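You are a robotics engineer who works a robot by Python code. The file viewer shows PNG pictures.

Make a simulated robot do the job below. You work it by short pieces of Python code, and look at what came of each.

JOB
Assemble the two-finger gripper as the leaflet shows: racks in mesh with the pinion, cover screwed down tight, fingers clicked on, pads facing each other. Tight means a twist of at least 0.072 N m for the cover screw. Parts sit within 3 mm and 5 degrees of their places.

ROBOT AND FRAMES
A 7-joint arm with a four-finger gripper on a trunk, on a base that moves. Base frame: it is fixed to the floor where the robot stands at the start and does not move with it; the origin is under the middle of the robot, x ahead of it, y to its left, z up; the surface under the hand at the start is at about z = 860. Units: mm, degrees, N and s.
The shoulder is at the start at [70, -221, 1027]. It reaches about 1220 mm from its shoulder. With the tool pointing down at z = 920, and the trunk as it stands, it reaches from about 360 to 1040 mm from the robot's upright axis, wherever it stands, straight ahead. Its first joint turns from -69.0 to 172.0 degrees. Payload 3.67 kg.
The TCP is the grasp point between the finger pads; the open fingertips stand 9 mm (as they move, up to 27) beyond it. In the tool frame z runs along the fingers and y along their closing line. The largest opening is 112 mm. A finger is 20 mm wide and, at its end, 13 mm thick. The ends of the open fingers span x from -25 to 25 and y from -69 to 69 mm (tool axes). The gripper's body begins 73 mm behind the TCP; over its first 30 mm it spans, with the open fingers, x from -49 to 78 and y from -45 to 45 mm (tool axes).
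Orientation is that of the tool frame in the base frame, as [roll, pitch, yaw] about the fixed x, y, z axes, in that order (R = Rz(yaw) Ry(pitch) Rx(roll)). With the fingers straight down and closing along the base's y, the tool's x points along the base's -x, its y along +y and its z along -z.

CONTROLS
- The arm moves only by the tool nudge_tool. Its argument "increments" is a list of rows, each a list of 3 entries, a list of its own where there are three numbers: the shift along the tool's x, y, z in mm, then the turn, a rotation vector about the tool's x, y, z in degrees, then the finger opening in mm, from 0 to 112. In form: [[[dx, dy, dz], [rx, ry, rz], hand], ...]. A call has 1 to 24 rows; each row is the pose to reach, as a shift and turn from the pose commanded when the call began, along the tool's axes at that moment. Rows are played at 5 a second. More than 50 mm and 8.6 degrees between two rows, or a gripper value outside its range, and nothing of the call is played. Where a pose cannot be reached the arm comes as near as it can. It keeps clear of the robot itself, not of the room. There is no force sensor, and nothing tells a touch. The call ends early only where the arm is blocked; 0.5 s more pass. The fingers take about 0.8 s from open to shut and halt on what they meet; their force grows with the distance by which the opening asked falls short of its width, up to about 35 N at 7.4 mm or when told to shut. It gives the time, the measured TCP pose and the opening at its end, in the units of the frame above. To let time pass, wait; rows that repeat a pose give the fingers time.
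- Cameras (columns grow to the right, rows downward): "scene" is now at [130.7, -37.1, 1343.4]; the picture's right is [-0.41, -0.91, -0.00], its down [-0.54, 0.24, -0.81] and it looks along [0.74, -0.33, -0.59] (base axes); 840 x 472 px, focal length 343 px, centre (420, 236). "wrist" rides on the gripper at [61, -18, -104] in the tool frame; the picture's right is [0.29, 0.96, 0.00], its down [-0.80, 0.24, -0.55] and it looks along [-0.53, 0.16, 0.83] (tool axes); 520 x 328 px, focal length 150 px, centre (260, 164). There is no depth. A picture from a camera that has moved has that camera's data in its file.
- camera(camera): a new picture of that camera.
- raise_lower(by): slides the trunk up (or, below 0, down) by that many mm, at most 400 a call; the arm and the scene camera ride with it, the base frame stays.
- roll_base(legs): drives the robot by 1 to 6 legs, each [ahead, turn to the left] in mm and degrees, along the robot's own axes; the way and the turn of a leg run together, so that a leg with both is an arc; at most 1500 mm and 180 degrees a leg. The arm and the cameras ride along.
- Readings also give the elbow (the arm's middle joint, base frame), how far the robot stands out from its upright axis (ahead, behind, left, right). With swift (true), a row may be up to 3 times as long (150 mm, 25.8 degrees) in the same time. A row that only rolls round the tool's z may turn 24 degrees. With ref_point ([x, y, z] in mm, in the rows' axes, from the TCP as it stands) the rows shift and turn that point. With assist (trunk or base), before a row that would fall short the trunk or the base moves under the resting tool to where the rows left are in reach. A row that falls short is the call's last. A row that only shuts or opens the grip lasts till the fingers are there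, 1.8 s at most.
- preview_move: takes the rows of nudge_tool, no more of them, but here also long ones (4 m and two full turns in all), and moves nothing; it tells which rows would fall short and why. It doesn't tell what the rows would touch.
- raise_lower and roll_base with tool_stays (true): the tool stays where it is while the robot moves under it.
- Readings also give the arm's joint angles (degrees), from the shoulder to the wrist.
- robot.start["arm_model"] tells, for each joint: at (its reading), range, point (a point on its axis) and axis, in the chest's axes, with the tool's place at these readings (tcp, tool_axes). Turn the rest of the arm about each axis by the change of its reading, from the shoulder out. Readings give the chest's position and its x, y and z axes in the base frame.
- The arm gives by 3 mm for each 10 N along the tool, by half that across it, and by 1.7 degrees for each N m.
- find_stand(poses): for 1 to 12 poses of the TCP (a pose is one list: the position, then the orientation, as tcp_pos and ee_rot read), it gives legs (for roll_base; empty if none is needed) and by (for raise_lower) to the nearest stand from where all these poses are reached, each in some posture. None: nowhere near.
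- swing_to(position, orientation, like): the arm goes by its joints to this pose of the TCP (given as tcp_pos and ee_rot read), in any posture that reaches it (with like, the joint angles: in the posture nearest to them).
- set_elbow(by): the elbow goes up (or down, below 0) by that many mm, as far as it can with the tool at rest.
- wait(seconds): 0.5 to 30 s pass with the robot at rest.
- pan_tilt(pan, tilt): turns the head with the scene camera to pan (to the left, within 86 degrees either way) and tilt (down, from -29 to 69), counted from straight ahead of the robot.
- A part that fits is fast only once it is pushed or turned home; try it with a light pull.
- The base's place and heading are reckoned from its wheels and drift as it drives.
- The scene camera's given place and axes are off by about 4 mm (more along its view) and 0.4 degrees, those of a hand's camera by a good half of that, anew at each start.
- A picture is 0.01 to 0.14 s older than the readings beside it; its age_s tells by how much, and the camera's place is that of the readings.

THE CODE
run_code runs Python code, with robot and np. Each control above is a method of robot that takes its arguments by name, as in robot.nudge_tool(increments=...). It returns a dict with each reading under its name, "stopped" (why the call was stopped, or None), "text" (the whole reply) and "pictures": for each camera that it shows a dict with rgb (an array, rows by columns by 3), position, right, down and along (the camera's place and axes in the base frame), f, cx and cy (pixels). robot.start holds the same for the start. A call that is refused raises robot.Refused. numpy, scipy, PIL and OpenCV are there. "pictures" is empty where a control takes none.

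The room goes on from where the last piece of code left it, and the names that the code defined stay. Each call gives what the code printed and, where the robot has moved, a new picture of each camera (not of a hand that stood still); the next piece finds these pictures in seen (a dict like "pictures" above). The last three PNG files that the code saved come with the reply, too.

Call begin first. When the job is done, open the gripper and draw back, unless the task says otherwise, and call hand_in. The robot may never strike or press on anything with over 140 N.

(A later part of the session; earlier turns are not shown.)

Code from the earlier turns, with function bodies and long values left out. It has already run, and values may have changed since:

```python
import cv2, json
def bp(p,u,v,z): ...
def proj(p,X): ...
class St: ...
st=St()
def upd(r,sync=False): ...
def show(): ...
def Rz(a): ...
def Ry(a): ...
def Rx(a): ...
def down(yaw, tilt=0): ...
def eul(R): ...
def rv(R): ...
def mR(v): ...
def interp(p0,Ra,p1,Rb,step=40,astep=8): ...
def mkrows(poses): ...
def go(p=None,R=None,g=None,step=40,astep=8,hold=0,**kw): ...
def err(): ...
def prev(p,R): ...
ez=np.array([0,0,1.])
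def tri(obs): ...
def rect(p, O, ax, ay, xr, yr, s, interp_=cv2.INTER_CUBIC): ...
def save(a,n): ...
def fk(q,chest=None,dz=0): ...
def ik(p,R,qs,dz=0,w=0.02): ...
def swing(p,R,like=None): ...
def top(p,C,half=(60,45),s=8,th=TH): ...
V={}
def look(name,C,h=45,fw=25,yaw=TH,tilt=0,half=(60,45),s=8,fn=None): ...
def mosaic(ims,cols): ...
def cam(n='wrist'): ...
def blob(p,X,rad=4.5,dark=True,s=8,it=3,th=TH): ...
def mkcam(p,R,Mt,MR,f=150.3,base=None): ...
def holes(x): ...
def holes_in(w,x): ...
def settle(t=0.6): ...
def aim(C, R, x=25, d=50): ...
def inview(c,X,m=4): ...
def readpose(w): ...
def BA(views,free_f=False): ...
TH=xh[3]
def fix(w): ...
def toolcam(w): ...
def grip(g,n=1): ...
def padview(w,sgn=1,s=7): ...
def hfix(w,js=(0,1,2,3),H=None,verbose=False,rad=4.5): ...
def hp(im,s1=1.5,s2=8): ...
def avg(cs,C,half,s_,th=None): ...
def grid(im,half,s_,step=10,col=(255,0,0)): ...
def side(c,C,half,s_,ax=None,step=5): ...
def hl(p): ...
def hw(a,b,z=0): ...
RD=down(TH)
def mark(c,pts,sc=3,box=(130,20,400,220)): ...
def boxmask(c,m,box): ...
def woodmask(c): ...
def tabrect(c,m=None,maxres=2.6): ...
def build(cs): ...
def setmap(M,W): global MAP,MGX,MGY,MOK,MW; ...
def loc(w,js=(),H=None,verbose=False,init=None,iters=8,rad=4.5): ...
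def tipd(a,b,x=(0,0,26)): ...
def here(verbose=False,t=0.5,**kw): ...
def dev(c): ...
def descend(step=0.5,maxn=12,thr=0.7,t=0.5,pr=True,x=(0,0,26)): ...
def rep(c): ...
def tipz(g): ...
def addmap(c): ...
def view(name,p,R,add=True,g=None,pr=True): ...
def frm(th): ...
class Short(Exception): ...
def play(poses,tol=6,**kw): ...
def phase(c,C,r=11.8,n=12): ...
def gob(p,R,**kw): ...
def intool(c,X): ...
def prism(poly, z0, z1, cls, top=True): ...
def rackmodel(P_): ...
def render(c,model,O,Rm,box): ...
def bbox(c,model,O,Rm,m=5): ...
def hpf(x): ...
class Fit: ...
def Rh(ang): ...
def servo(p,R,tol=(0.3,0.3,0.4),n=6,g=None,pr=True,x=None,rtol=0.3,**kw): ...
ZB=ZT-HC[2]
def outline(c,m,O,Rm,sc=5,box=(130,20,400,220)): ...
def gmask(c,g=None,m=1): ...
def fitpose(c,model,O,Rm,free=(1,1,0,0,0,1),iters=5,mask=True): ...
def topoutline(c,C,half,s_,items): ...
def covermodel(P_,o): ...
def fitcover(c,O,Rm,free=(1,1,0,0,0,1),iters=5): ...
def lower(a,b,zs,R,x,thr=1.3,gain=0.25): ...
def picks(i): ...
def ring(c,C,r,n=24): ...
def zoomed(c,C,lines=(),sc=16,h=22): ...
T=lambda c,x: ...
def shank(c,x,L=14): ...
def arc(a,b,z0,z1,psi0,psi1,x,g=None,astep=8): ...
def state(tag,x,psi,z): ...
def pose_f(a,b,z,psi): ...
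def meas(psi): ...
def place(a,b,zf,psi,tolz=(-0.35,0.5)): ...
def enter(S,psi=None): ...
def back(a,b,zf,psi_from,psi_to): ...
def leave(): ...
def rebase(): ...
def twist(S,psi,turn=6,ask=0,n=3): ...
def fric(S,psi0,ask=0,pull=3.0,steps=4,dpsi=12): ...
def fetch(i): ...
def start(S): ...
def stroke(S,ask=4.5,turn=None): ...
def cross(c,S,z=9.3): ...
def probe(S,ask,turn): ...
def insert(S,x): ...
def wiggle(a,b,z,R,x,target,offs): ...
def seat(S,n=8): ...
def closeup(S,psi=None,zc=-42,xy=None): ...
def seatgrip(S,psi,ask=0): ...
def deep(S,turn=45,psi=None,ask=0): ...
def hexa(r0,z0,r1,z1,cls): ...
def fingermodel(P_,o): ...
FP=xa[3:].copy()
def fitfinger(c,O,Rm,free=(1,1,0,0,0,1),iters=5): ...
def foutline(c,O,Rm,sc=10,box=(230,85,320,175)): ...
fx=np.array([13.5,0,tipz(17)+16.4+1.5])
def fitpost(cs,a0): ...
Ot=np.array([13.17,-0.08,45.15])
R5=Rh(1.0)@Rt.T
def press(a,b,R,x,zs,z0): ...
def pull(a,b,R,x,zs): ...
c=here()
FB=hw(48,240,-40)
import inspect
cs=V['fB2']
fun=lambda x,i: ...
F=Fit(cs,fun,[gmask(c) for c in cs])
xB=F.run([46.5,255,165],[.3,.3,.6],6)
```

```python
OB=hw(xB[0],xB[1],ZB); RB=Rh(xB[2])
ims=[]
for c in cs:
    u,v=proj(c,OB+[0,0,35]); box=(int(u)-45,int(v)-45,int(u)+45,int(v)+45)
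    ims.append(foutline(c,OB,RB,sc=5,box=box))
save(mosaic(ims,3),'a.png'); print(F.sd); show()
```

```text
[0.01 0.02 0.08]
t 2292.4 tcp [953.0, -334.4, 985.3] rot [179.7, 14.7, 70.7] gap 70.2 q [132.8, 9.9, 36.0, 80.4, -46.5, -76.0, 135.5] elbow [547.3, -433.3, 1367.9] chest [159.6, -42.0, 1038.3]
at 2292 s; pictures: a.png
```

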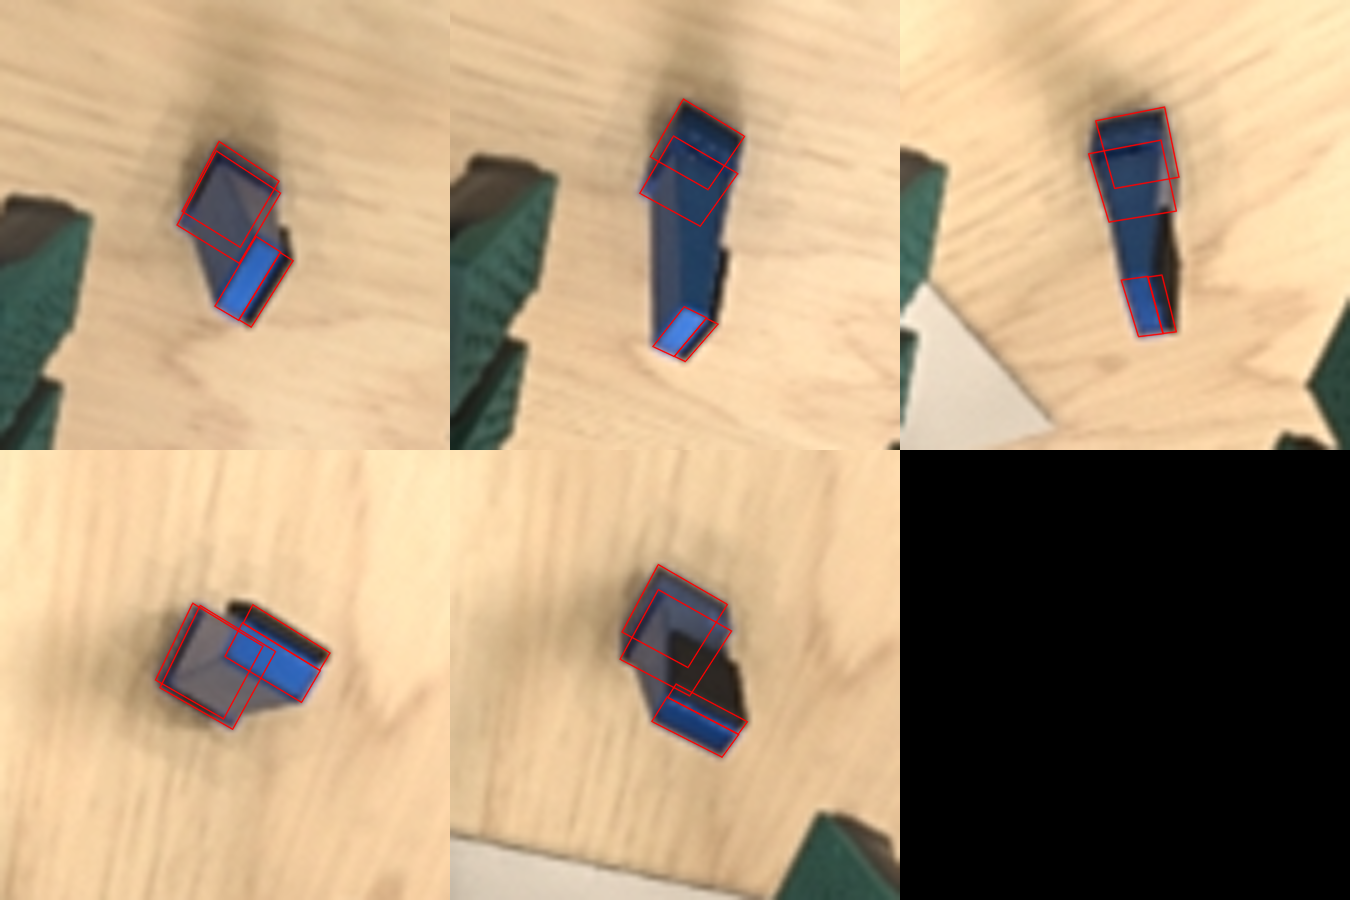

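```python
RG=down(TH+xB[2]+90-360)
print(RG.T@RB, fx, st.b, st.bR, ZB)
print('tcp at grasp', hl(OB-RG@fx))
rebase()
go(OB+[0,0,95]-RG@fx,RG,g=32); show()
c=servo(OB+[0,0,58],RG,x=fx,tol=(0.6,0.6,1.0),n=4,rtol=0.5)
save(foutline(c,OB,RB,sc=5,box=(180,60,370,230)),'a.png')
```

```text
[[ 1. -0.  0.]
 [ 0. -1.  0.]
 [ 0.  0. -1.]] [13.5   0.   45.31] [0. 0. 0.] [0. 0. 0.] -76.24373922886502
tcp at grasp [ 59.8  252.16 -30.94]
t 2293.5 tcp [961.7, -346.0, 1000.8] rot [179.9, 0.2, 60.9] gap 32.1 q [132.7, 16.8, 38.5, 80.4, -40.7, -70.2, 140.2] elbow [522.3, -493.3, 1356.3] chest [159.5, -41.9, 1037.9]
 servo 0 [ 0.01 -0.73  0.62] [-0.17 -0.13 -0.01] ncc 0.96
 servo 1 [0.59 0.61 0.09] [-0.14 -0.11 -0.02] ncc 0.97
 servo 2 [-0.06 -0.18 -0.74] [-0.16 -0.11 -0.01] ncc 0.97
at 2297 s; pictures: scene, wrist, a.png
```

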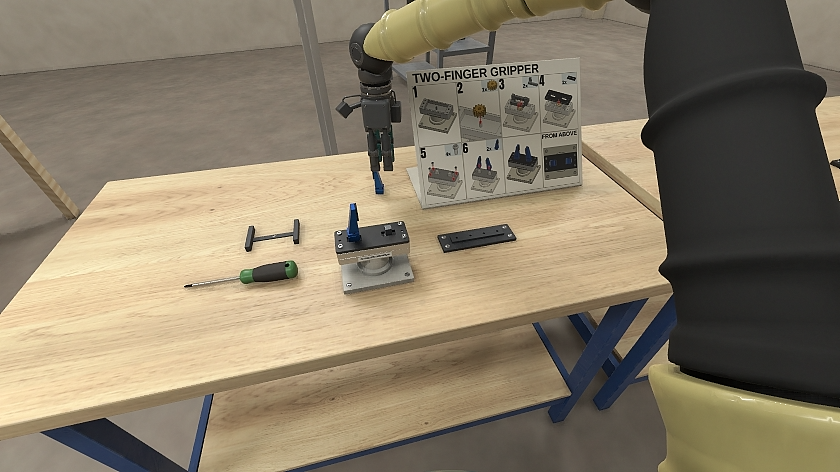

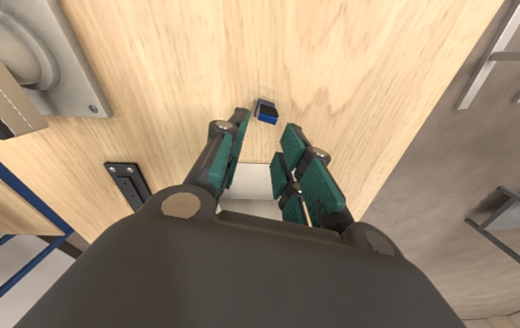

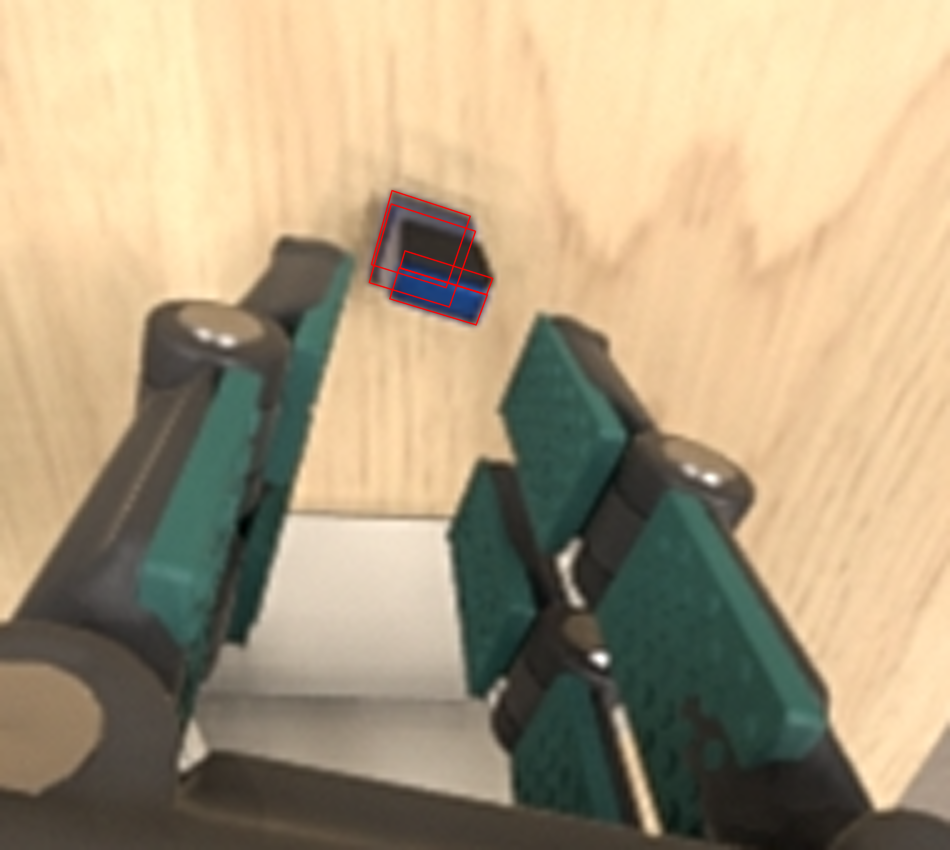

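```python
c=servo(OB+[0,0,6],RG,x=fx,tol=(0.4,0.4,0.8),n=4,rtol=0.4,step=15)
c=servo(OB,RG,x=fx,tol=(0.3,0.3,0.4),n=6,rtol=0.35)
save(foutline(c,OB,RB,sc=7,box=(210,75,340,195)),'a.png'); show()
```

```text
servo 0 [-0.27 -1.21  0.17] [-0.18 -0.13 -0.01] ncc 0.94
 servo 1 [-0.34  0.73 -0.41] [-0.19 -0.12 -0.  ] ncc 0.94
 servo 2 [0.03 0.05 0.13] [-0.17 -0.13 -0.01] ncc 0.94
 servo 0 [0.52 0.36 0.1 ] [-0.15 -0.12 -0.02] ncc 0.96
 servo 1 [ 0.26  0.3  -0.86] [-0.17 -0.1  -0.01] ncc 0.95
 servo 2 [ 0.34 -0.46 -0.09] [-0.16 -0.12 -0.02] ncc 0.95
 servo 3 [-0.14  0.3   0.32] [-0.17 -0.12 -0.  ] ncc 0.95
 servo 4 [-0.13  0.28  0.38] [-0.17 -0.12 -0.01] ncc 0.95
t 2305.7 tcp [962.0, -346.9, 906.3] rot [179.8, 0.2, 60.9] gap 32.1 q [127.5, 16.8, 37.1, 83.4, -44.3, -62.9, 142.5] elbow [548.9, -499.9, 1322.5] chest [160.3, -41.0, 1039.1]
at 2306 s; pictures: scene, wrist, a.png
```

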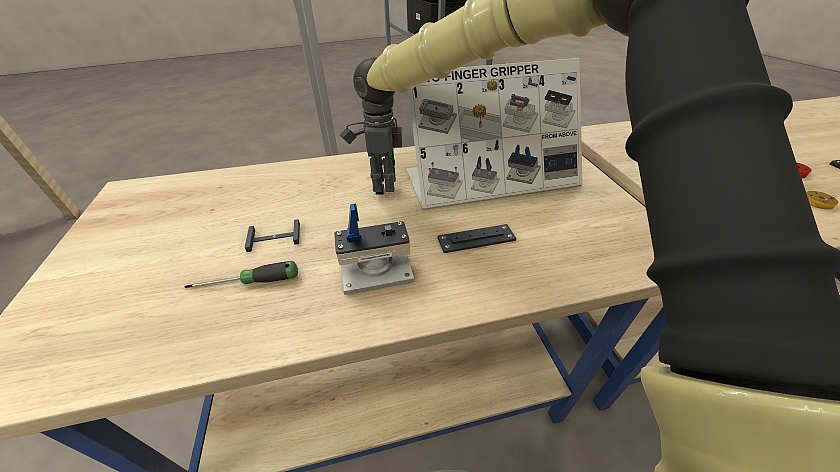

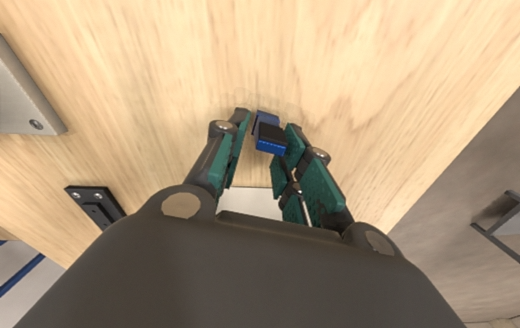

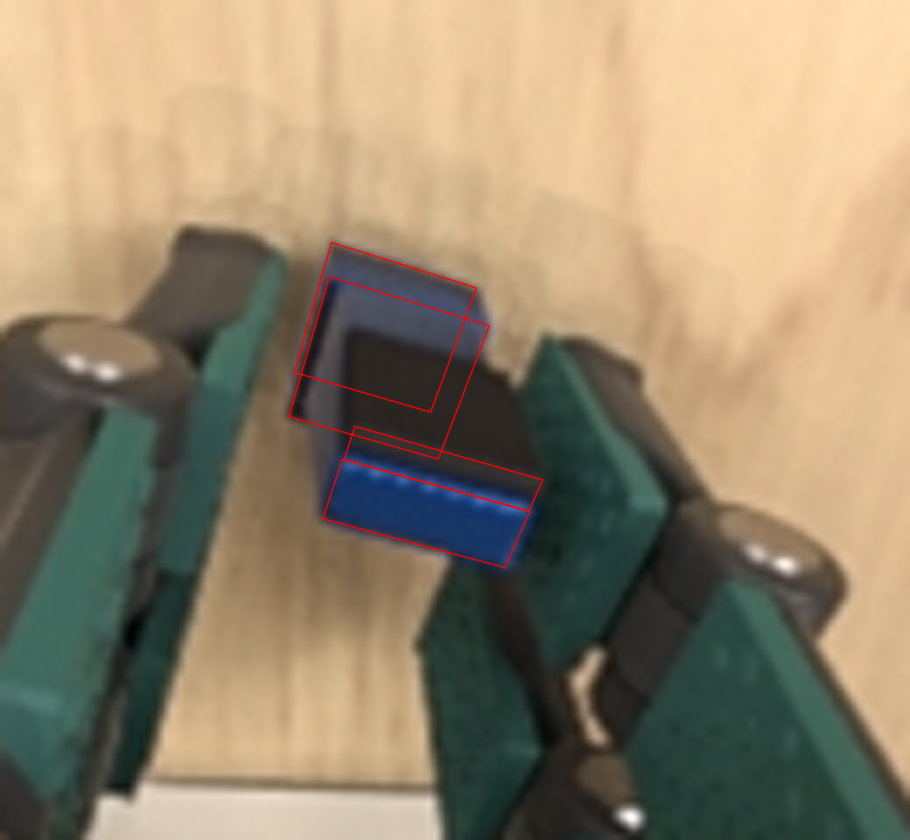

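```python
grip(22); grip(0); c=here(); print('gap',st.gap)
O2,R2,x,F2,m=fitfinger(c,OB,RB); print('moved',x,'in tool',intool(c,O2),rv(c['tR'].T@R2@np.diag([1,-1,-1.])))
OtB=intool(c,O2); RtB=c['tR'].T@R2
ims=[foutline(c,O2,R2,sc=7)]
gob(OB+[0,0,30]-RG@fx,RG,step=10); c=here(); print('gap',st.gap)
O3,R3,x,F2,m=fitfinger(c,T(c,OtB),c['tR']@RtB); print('after lift',x,intool(c,O3),rv(c['tR'].T@R3@np.diag([1,-1,-1.])))
ims.append(foutline(c,O3,R3,sc=7)); save(mosaic(ims,2),'a.png')
```

```text
gap 18.0
moved [-0.05 -0.66  0.    0.    0.    0.47] in tool [13.68 -0.11 45.9 ] [ 0.14  0.07 -0.49]
gap 18.0
after lift [-0.19  0.06  0.    0.    0.   -0.05] [13.49 -0.17 45.9 ] [ 0.14  0.07 -0.43]
at 2309 s; pictures: scene, wrist, a.png
```

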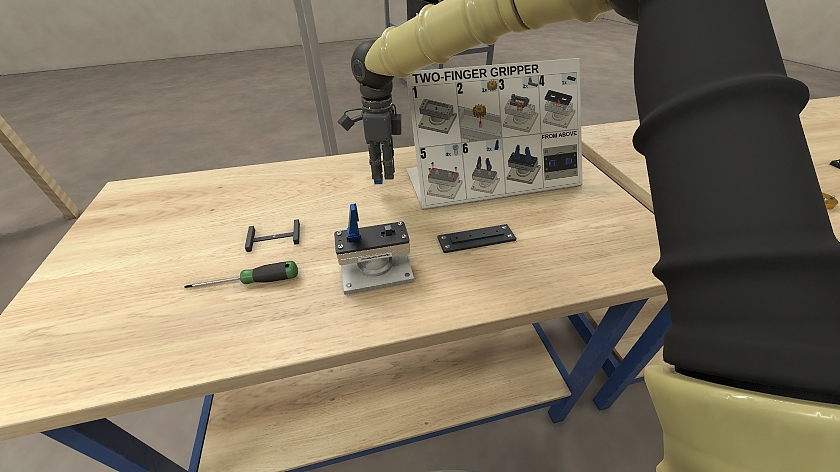

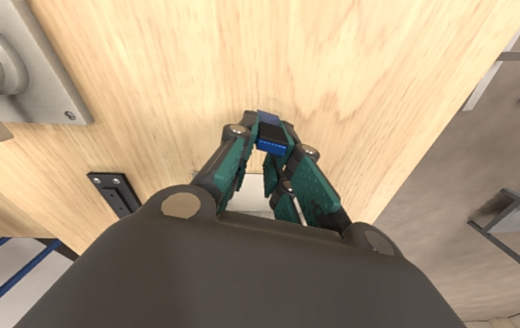

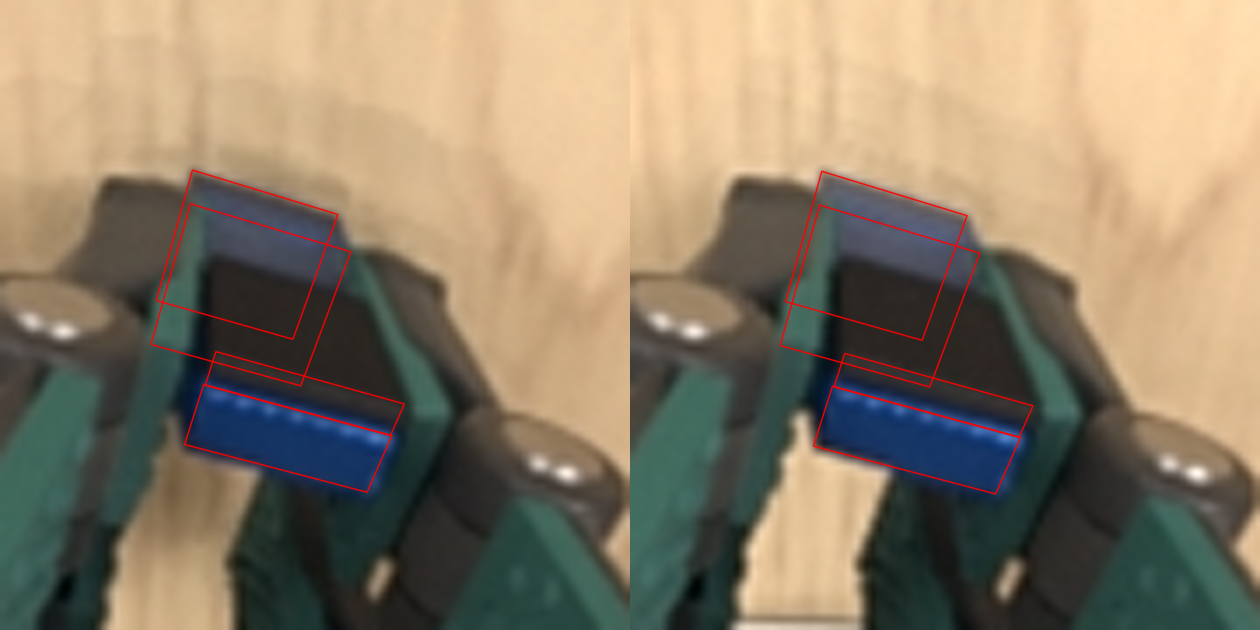

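```python
OtB=np.array([13.5,-0.15,45.9]); RtB=np.diag([1,-1,-1.])
rebase()
RP=Rh(181)@RtB.T
go(hw(58,252,140),RG,step=30)
go(hw(58,110,140),RG,step=30)
go(hw(84,0,140),RP,step=30); show()
V['pB']=[]
for a,b,z in [(80,0,88),(90,6,82),(84,-14,80),(84,14,80)]:
    view('pB',hw(a,b,z),RP,add=False)
xp,Fp=fitpost(V['pB'],30.8); print(xp,Fp.sd)
for c in V['pB']:
    print(fitpost([c],30.8)[0])
ims=[]
for c in V['pB']:
    u,v=proj(c,hw(xp[0],xp[1],15)); box=(int(u)-22,int(v)-22,int(u)+22,int(v)+22)
    m,O,Rm=Fp.fun(xp,0); ims.append(outline(c,m,O,Rm,9,box))
save(mosaic(ims,4),'a.png')
```

```text
t 2313.2 tcp [708.6, -308.0, 1075.3] rot [179.5, -0.1, 76.7] gap 18.0 q [154.8, 31.3, 41.0, 115.8, -42.9, -69.3, 140.9] elbow [329.4, -567.2, 1439.8] chest [159.9, -40.9, 1036.3]
pB dev [ 1.53 -1.55 -0.29] [ 0.16  0.05 -0.05] d [-0.28 -0.05  0.13] sd [0.09 0.17 0.1 ] ncc 0.94 [151.6, 30.6, 39.8, 118.4, -46.0, -64.6, 143.3]
pB dev [ 1.61 -0.34 -0.45] [ 0.16  0.03 -0.06] d [-0.49  0.49  0.39] sd [0.09 0.17 0.09] ncc 0.95 [151.2, 31.1, 38.8, 118.0, -46.7, -64.3, 142.3]
pB dev [2.   0.11 0.1 ] [ 0.14  0.05 -0.05] d [-0.12  0.06 -0.01] sd [0.1  0.18 0.11] ncc 0.94 [152.3, 31.4, 39.3, 120.4, -46.7, -63.7, 144.1]
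pB dev [1.19 0.58 0.3 ] [ 0.17  0.06 -0.05] d [-0.23  0.06 -0.26] sd [0.09 0.15 0.08] ncc 0.95 [150.5, 30.0, 38.9, 116.7, -46.2, -64.0, 141.9]
[30.71  0.56  0.86  5.67] [0.02 0.02 0.15 0.02]
[30.64  0.51  0.79  5.71]
[30.62  0.64  0.78  5.62]
[30.74  0.49  0.52  5.7 ]
[30.62  0.87  3.14  5.6 ]
at 2318 s; pictures: scene, wrist, a.png
```

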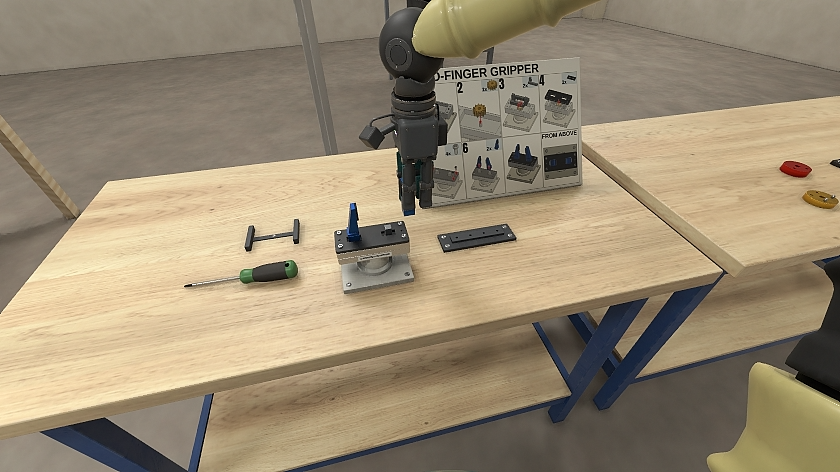

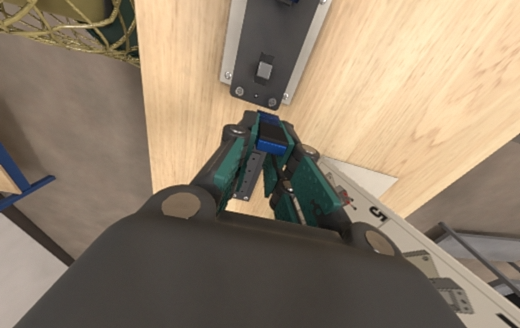

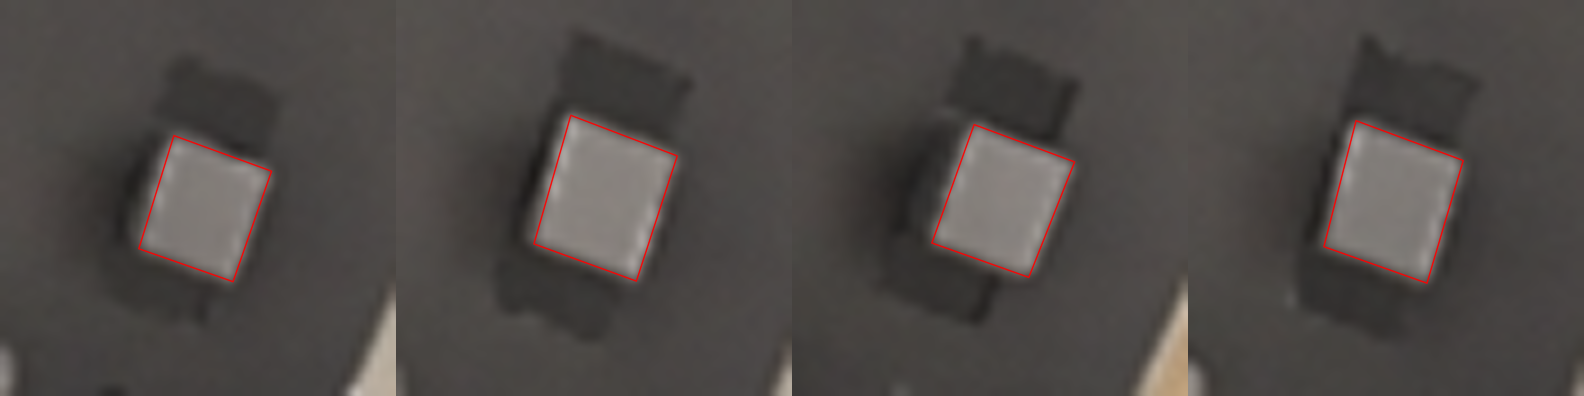

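```python
c=here(); O3,R3,x,F2,m=fitfinger(c,T(c,OtB),c['tR']@RtB); print('in hand',x,intool(c,O3))
aP,bP=30.68,0.5
RP=Rh(180.8)@RtB.T
gob(hw(70,0.5,36)-RP@OtB,RP,step=15)
gob(hw(aP,bP,33)-RP@OtB,RP,step=12)
c=servo(hw(aP,bP,25),RP,x=OtB,tol=(0.3,0.3,0.6),n=6)
c=servo(hw(aP,bP,21.5),RP,x=OtB,tol=(0.25,0.25,0.6),n=6)
save(foutline(c,T(c,OtB),c['tR']@RtB,sc=7,box=(210,60,340,180)),'a.png'); show()
```

```text
in hand [-0.01 -0.06  0.    0.    0.   -0.3 ] [13.49 -0.09 45.9 ]
 servo 0 [0.63 0.17 0.09] [ 0.   -0.17  0.15] ncc 0.95
 servo 1 [ 0.07 -0.23 -0.81] [ 0.   -0.16  0.14] ncc 0.95
 servo 2 [ 0.12 -0.19 -0.79] [ 0.   -0.16  0.14] ncc 0.95
 servo 3 [ 0.13 -0.21 -0.81] [ 0.   -0.16  0.14] ncc 0.95
 servo 4 [-0.11  0.49 -0.49] [ 0.01 -0.15  0.14] ncc 0.94
 servo 5 [ 0.06 -0.4   0.16] [ 0.01 -0.16  0.14] ncc 0.94
 servo 0 [ 0.36 -0.2   0.25] [ 0.   -0.15  0.14] ncc 0.94
 servo 1 [-0.24  0.22 -0.09] [ 0.01 -0.15  0.15] ncc 0.95
t 2328.1 tcp [723.4, -269.0, 1004.2] rot [180.0, 0.0, 76.4] gap 18.0 q [149.1, 26.6, 41.2, 117.9, -45.6, -61.4, 145.8] elbow [384.0, -542.3, 1433.6] chest [158.7, -41.7, 1036.7]
at 2328 s; pictures: scene, wrist, a.png
```

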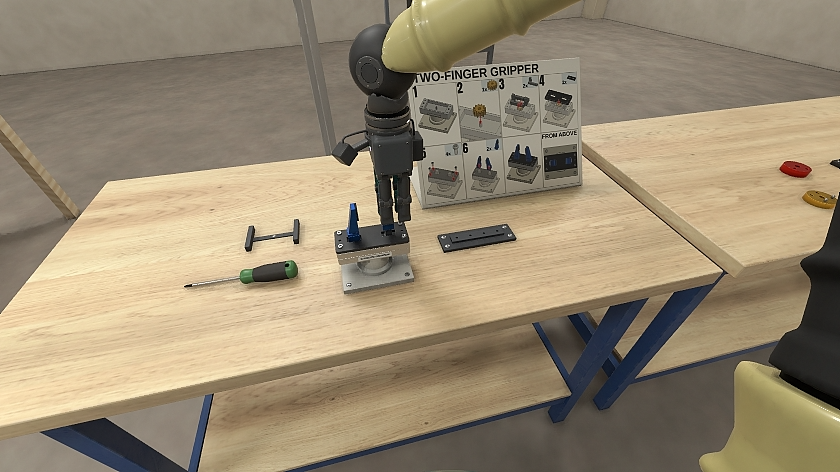

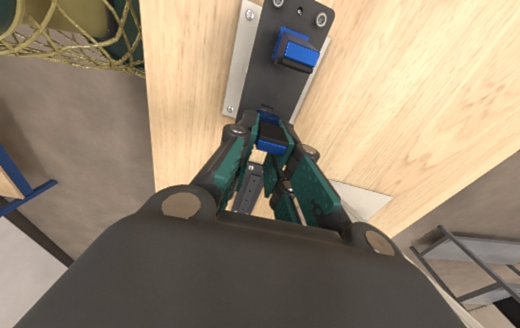

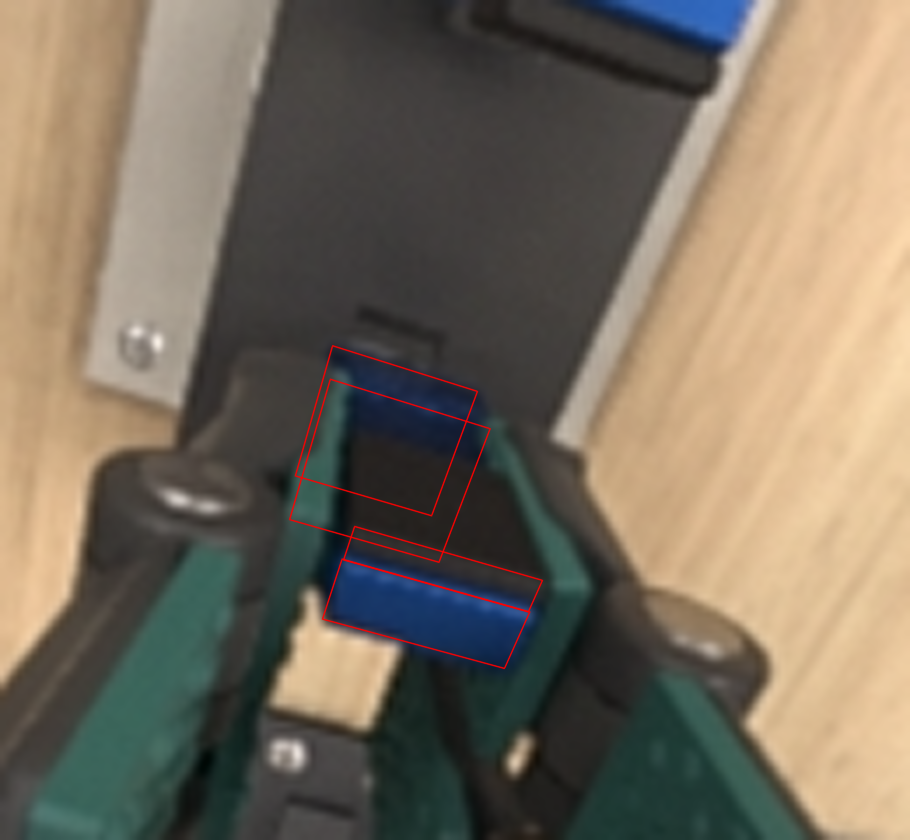

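```python
out=lower(aP,bP,[20,18.8,17.5,16,14,12,10.5,9,8,7,6],RP,OtB,thr=1.5)
c=out[-1]
O3,R3,x,F2,m=fitfinger(c,T(c,OtB),c['tR']@RtB,free=(1,1,1,0,0,1)); print('in hand',x,intool(c,O3),hl(O3))
save(foutline(c,T(c,OtB),c['tR']@RtB,sc=7,box=(210,60,340,180)),'a.png'); show()
```

```text
z 20.0 at [30.84 -0.02 19.48] lag -0.52 rot [0.15 0.05 0.14] gap 18.0 ncc 0.95
z 18.8 at [30.97  0.31 18.97] lag 0.17 rot [0.15 0.05 0.14] gap 18.0 ncc 0.94
z 17.5 at [30.38  0.57 18.17] lag 0.67 rot [0.14 0.   0.13] gap 18.0 ncc 0.95
z 16.0 at [30.71  0.59 15.68] lag -0.32 rot [0.09 0.05 0.16] gap 18.0 ncc 0.94
z 14.0 at [31.06  0.54 14.4 ] lag 0.40 rot [0.09 0.07 0.15] gap 18.0 ncc 0.95
z 12.0 at [31.28  0.53 11.93] lag -0.07 rot [0.1  0.04 0.14] gap 18.0 ncc 0.92
z 10.5 at [30.8   0.55 10.76] lag 0.26 rot [0.05 0.03 0.16] gap 18.0 ncc 0.94
z 9.0 at [31.13  0.53  9.38] lag 0.38 rot [0.09 0.04 0.15] gap 18.0 ncc 0.94
z 8.0 at [30.67  0.55  8.24] lag 0.24 rot [0.05 0.01 0.15] gap 18.0 ncc 0.95
z 7.0 at [30.06  0.25  7.46] lag 0.46 rot [0.13 0.08 0.16] gap 18.0 ncc 0.94
z 6.0 at [30.12  0.24  7.44] lag 1.44 rot [0.15 0.15 0.16] gap 18.0 ncc 0.95
in hand [ 0.03 -0.19 -0.63  0.    0.    0.38] [13.53  0.04 46.53] [30.08  0.44  6.81]
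t 2339.2 tcp [723.8, -268.9, 989.8] rot [180.0, -0.1, 76.5] gap 18.0 q [148.6, 26.1, 40.3, 118.6, -46.2, -59.7, 146.1] elbow [390.1, -537.8, 1431.3] chest [159.7, -41.5, 1036.9]
at 2339 s; pictures: scene, wrist, a.png
```

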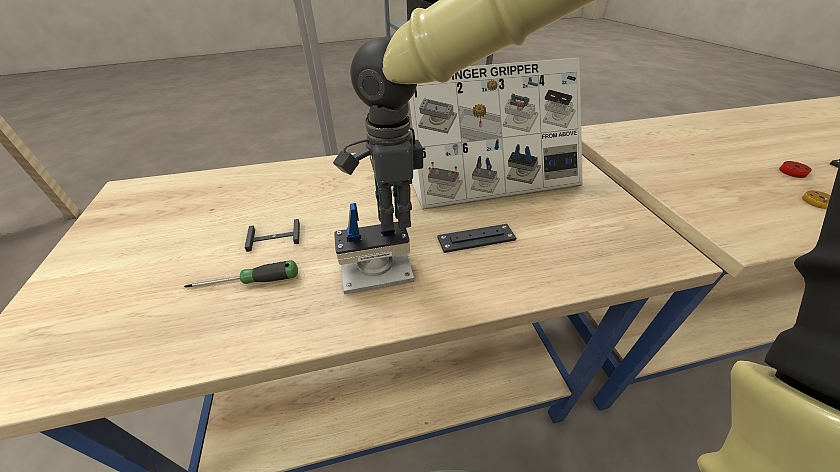

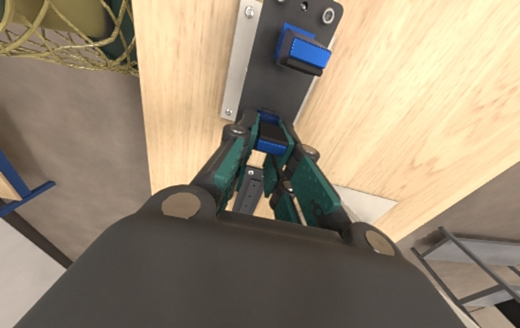

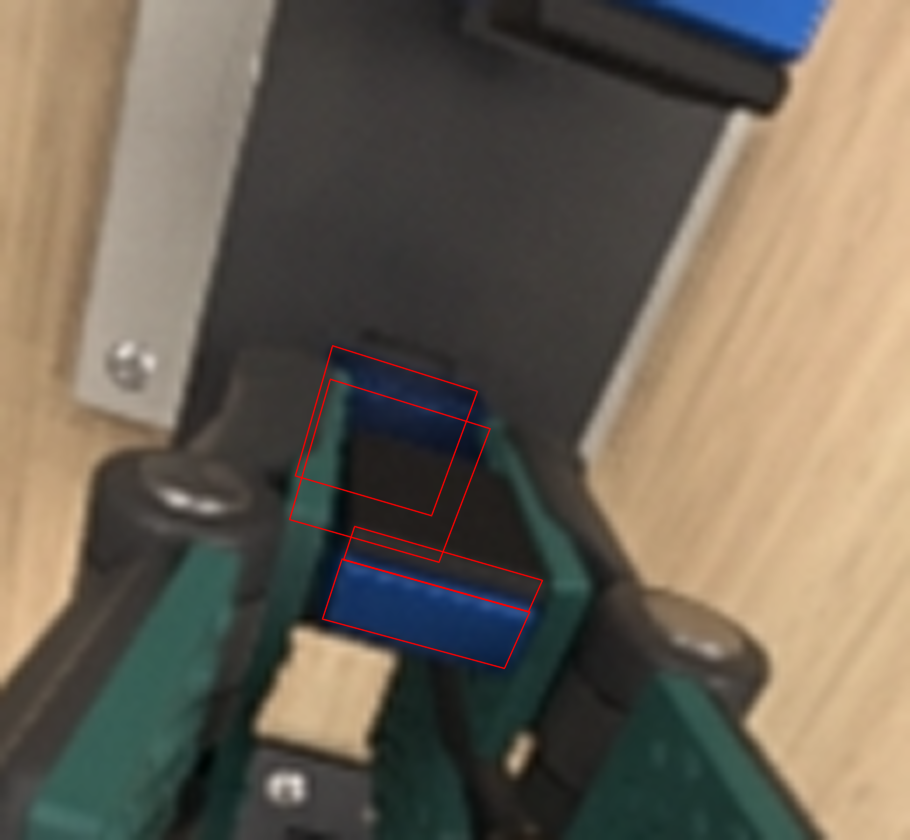

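```python
c,q,z=press(30.6,0.4,RP,OtB,[4.5,3.0,1.5],7.45)
c=pull(30.6,0.4,RP,OtB,[5,7.4,8.6,9.8,10.6,7.4])
O3,R3,x,F2,m=fitfinger(c,T(c,OtB),c['tR']@RtB,free=(1,1,1,0,0,1)); print('in hand',x,intool(c,O3),hl(O3))
```

```text
cmd 4.5 at [30.15  0.25  7.42] force 10 N rot [0.2  0.18 0.19] gap 18.0
cmd 3.0 at [30.14  0.25  7.4 ] force 15 N rot [0.22 0.21 0.19] gap 18.0
cmd 1.5 at [30.15  0.32  7.4 ] force 20 N rot [0.14 0.24 0.22] gap 18.0
cmd 5.0 at [30.02  0.33  7.44] pull -8.1 N rot [0.13 0.01 0.18] gap 18.0
cmd 7.4 at [30.05  0.32  7.45] pull -0.2 N rot [0.12 0.07 0.17] gap 18.0
cmd 8.6 at [30.47  0.34  7.82] pull 2.6 N rot [ 0.04 -0.03  0.14] gap 18.0
cmd 9.8 at [30.36  0.39  8.02] pull 5.9 N rot [-0.15  0.01  0.19] gap 18.0
cmd 10.6 at [30.4   0.35  8.03] pull 8.6 N rot [-0.01 -0.01  0.17] gap 18.0
cmd 7.4 at [30.58  0.41  7.86] pull -1.5 N rot [-0.15  0.05  0.21] gap 18.0
in hand [ 0.26 -0.06 -0.11  0.    0.    0.22] [13.76 -0.09 46.01] [30.32  0.46  7.75]
at 2348 s; pictures: scene, wrist
```

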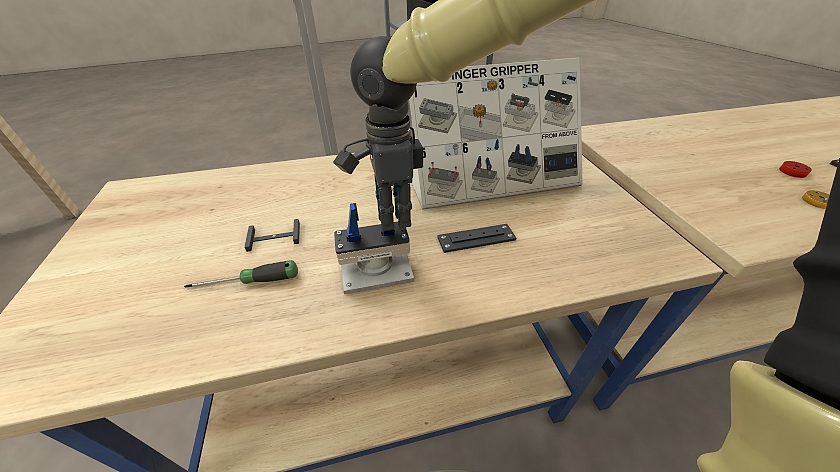

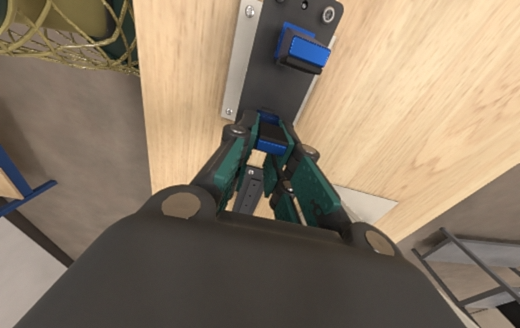

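```python
grip(30); 
gob(hw(30.6,0.4,95)-RP@OtB,RP,step=15)
rebase()
grip(70)
V['fin']=[]
c=view('fin',hw(70,0,135),RP,add=False)
c=view('fin',hw(60,-35,135),RP,add=False)
c=view('fin',hw(60,35,135),RP,add=False)
c=view('fin',hw(90,0,135),RP,add=False)
cs=V['fin']
res=[]
for a0,an in [(-30.6,1),(30.6,181)]:
    fun=lambda x,i:(fingermodel(FP,Rh(x[2]).T@(cs[i]['position']-hw(x[0],x[1],x[3]))),hw(x[0],x[1],x[3]),Rh(x[2]))
    F=Fit(cs,fun,[gmask(c) for c in cs]); x=F.run([a0,0,an,7.9],[.3,.3,.6,.3],6); print(x,F.sd); res.append(x)
ims=[]
for c in cs:
    u,v=proj(c,hw(0,0,25)); box=(int(u)-65,max(0,int(v)-65),int(u)+65,max(0,int(v)-65)+130)
    ims.append(mark(c,[],5,box))
save(mosaic(ims,2),'a.png'); show()
```

```text
fin dev [-0.62  0.8   0.1 ] [-0.12  0.08  0.23] d [-0.1   0.46 -0.49] sd [0.15 0.29 0.17] ncc 0.89 [153.3, 30.0, 42.4, 115.0, -42.5, -69.3, 141.8]
fin dev [-1.04  0.4  -0.41] [ 0.18 -0.02  0.13] d [-0.17 -0.29 -0.14] sd [0.15 0.29 0.2 ] ncc 0.93 [155.7, 30.0, 43.0, 119.3, -41.7, -67.8, 144.8]
fin dev [-0.18  0.68  0.06] [0.16 0.04 0.16] d [-0.95 -0.3  -0.22] sd [0.13 0.24 0.11] ncc 0.92 [150.7, 27.7, 42.5, 110.3, -42.3, -69.4, 140.1]
fin dev [0.06 0.57 0.42] [0.2  0.03 0.13] d [ 0.28  0.06 -0.14] sd [0.14 0.27 0.16] ncc 0.90 [154.0, 32.0, 41.3, 115.7, -43.7, -69.8, 141.1]
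[-30.85   0.19   1.13   8.19] [0.02 0.02 0.1  0.08]
[ 30.39   0.28 181.78   8.  ] [0.02 0.04 0.14 0.11]
t 2355.9 tcp [710.6, -313.2, 1071.7] rot [179.9, 0.0, 76.4] gap 69.9 q [154.0, 32.0, 41.3, 115.7, -43.7, -69.8, 141.1] elbow [330.4, -574.5, 1437.1] chest [158.7, -41.2, 1038.0]
at 2356 s; pictures: scene, wrist, a.png
```

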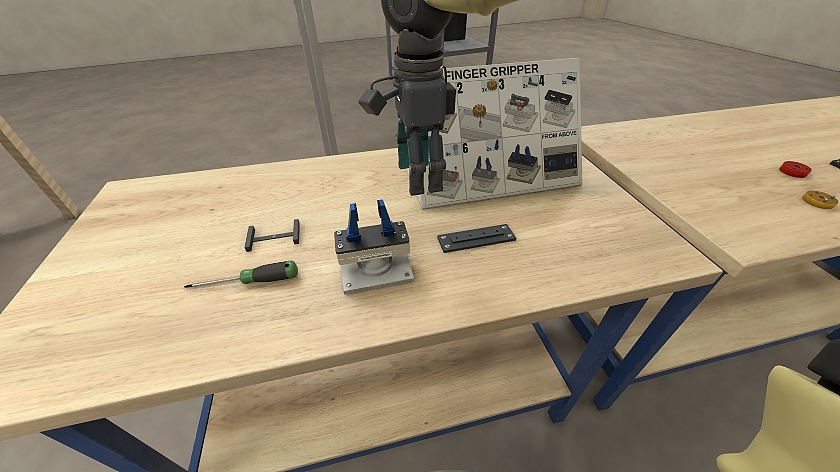

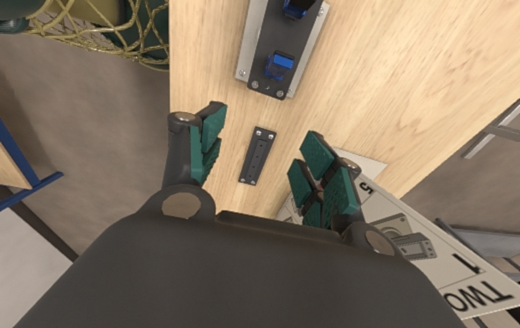

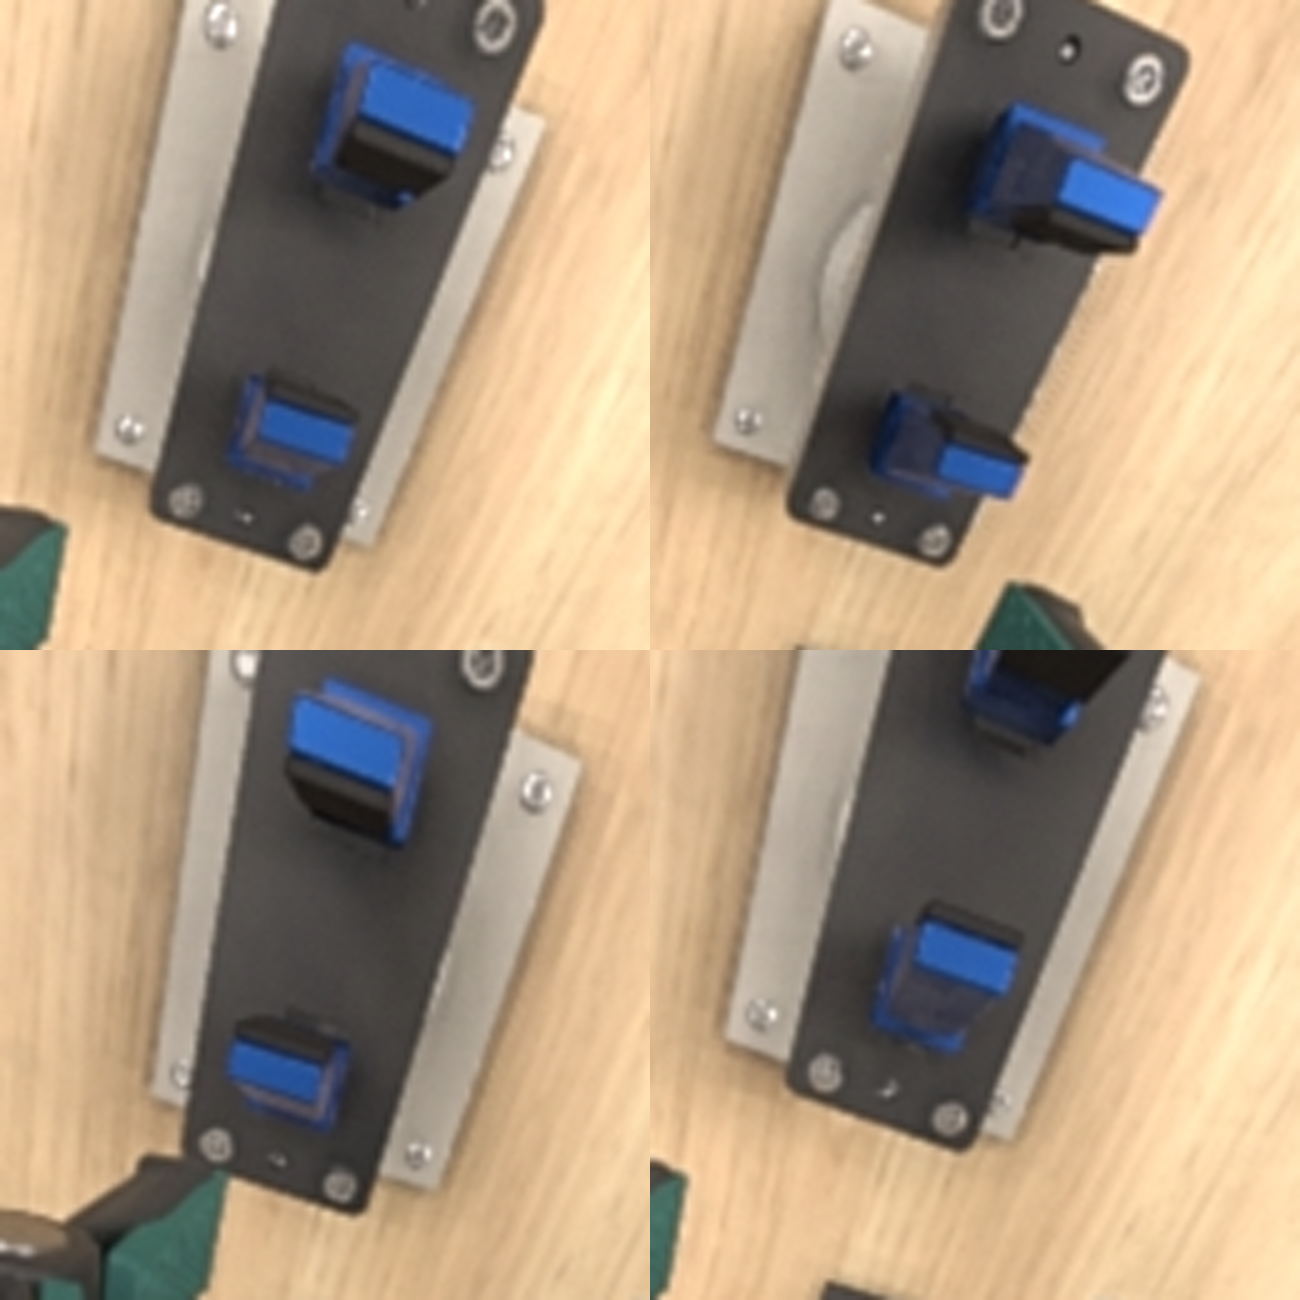

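```python
go(hw(120,-40,200),RP,g=100,step=30)
go(hw(190,-120,260),RP,g=100,step=30); show()
r=robot.camera(camera='scene'); s=r['pictures']['scene']['rgb']
A=cv2.resize(s[50:310,170:600],None,fx=3.4,fy=3.4,interpolation=cv2.INTER_CUBIC); save(A,'a.png')
save(robot.start['pictures']['scene']['rgb'],'b.png')
print(list(V.keys()))
```

```text
t 2358.5 tcp [568.6, -382.3, 1196.7] rot [179.8, -0.1, 76.5] gap 100.0 q [161.0, 53.0, 56.0, 120.8, -44.2, -95.0, 146.9] elbow [203.8, -687.8, 1350.7] chest [159.3, -40.5, 1038.3]
['rackB', 'rackA', 'screws', 'hous', 'pin', 'fB', 'H', 'cover', 'sd', 'cal', 'cal2', 'fing', 'map', 'rA', 'rB', 'sc', 'pn', 'pn2', 'chk', 'cv', 'cv2', 'sc2', 's1', 'fA', 'post', 'fB2', 'pB', 'fin']
at 2358 s; pictures: scene, wrist, a.png, b.png
```

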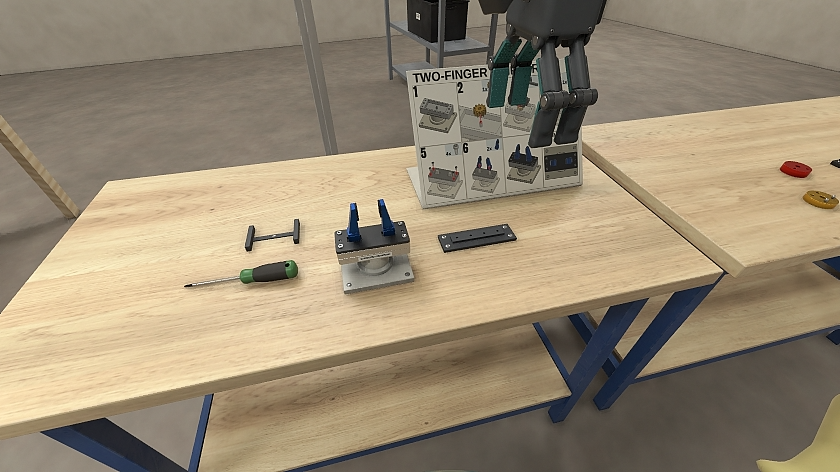

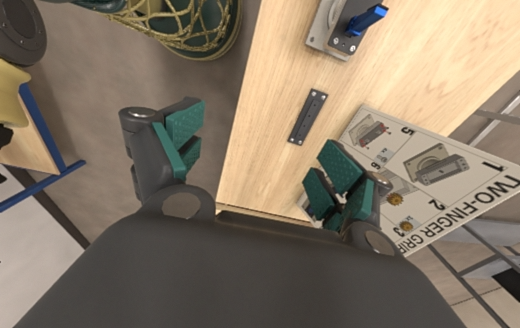

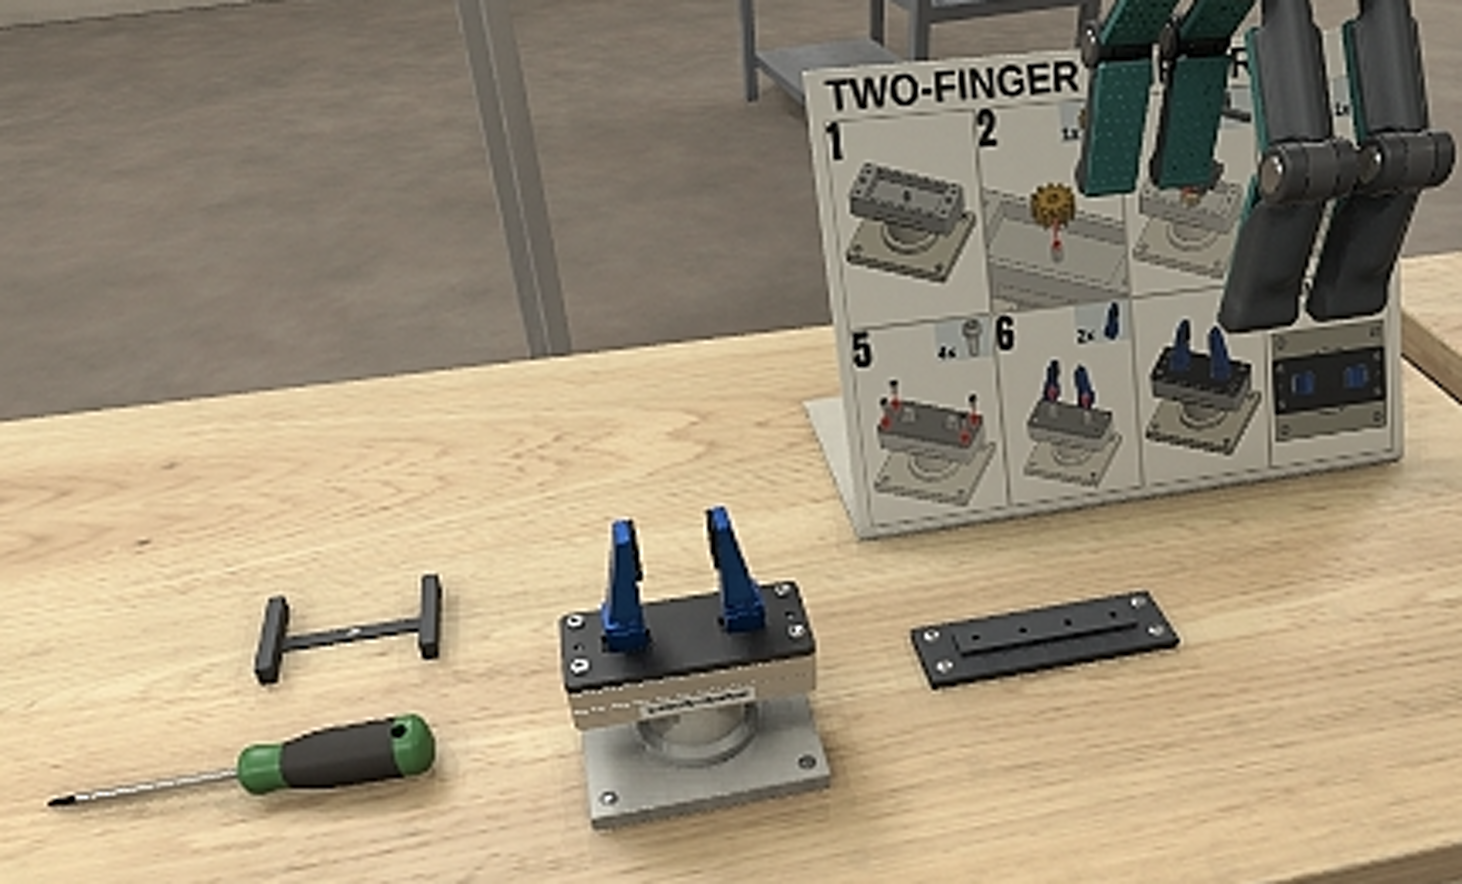

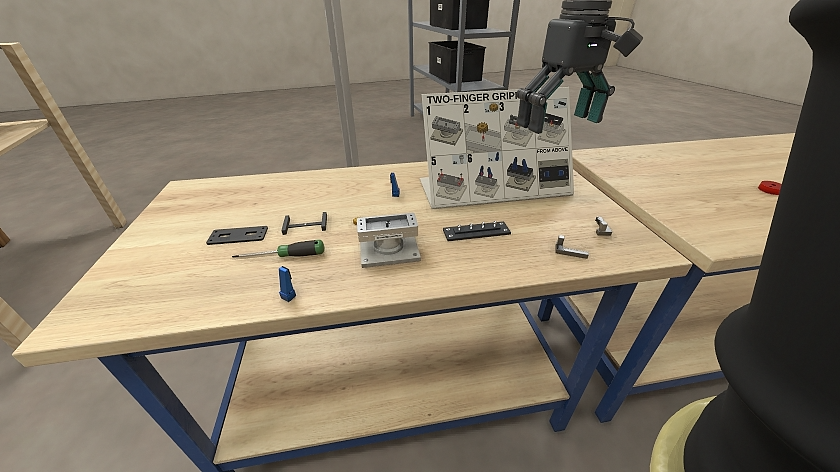

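Request:
hand_in()

```text
Handed in.
```

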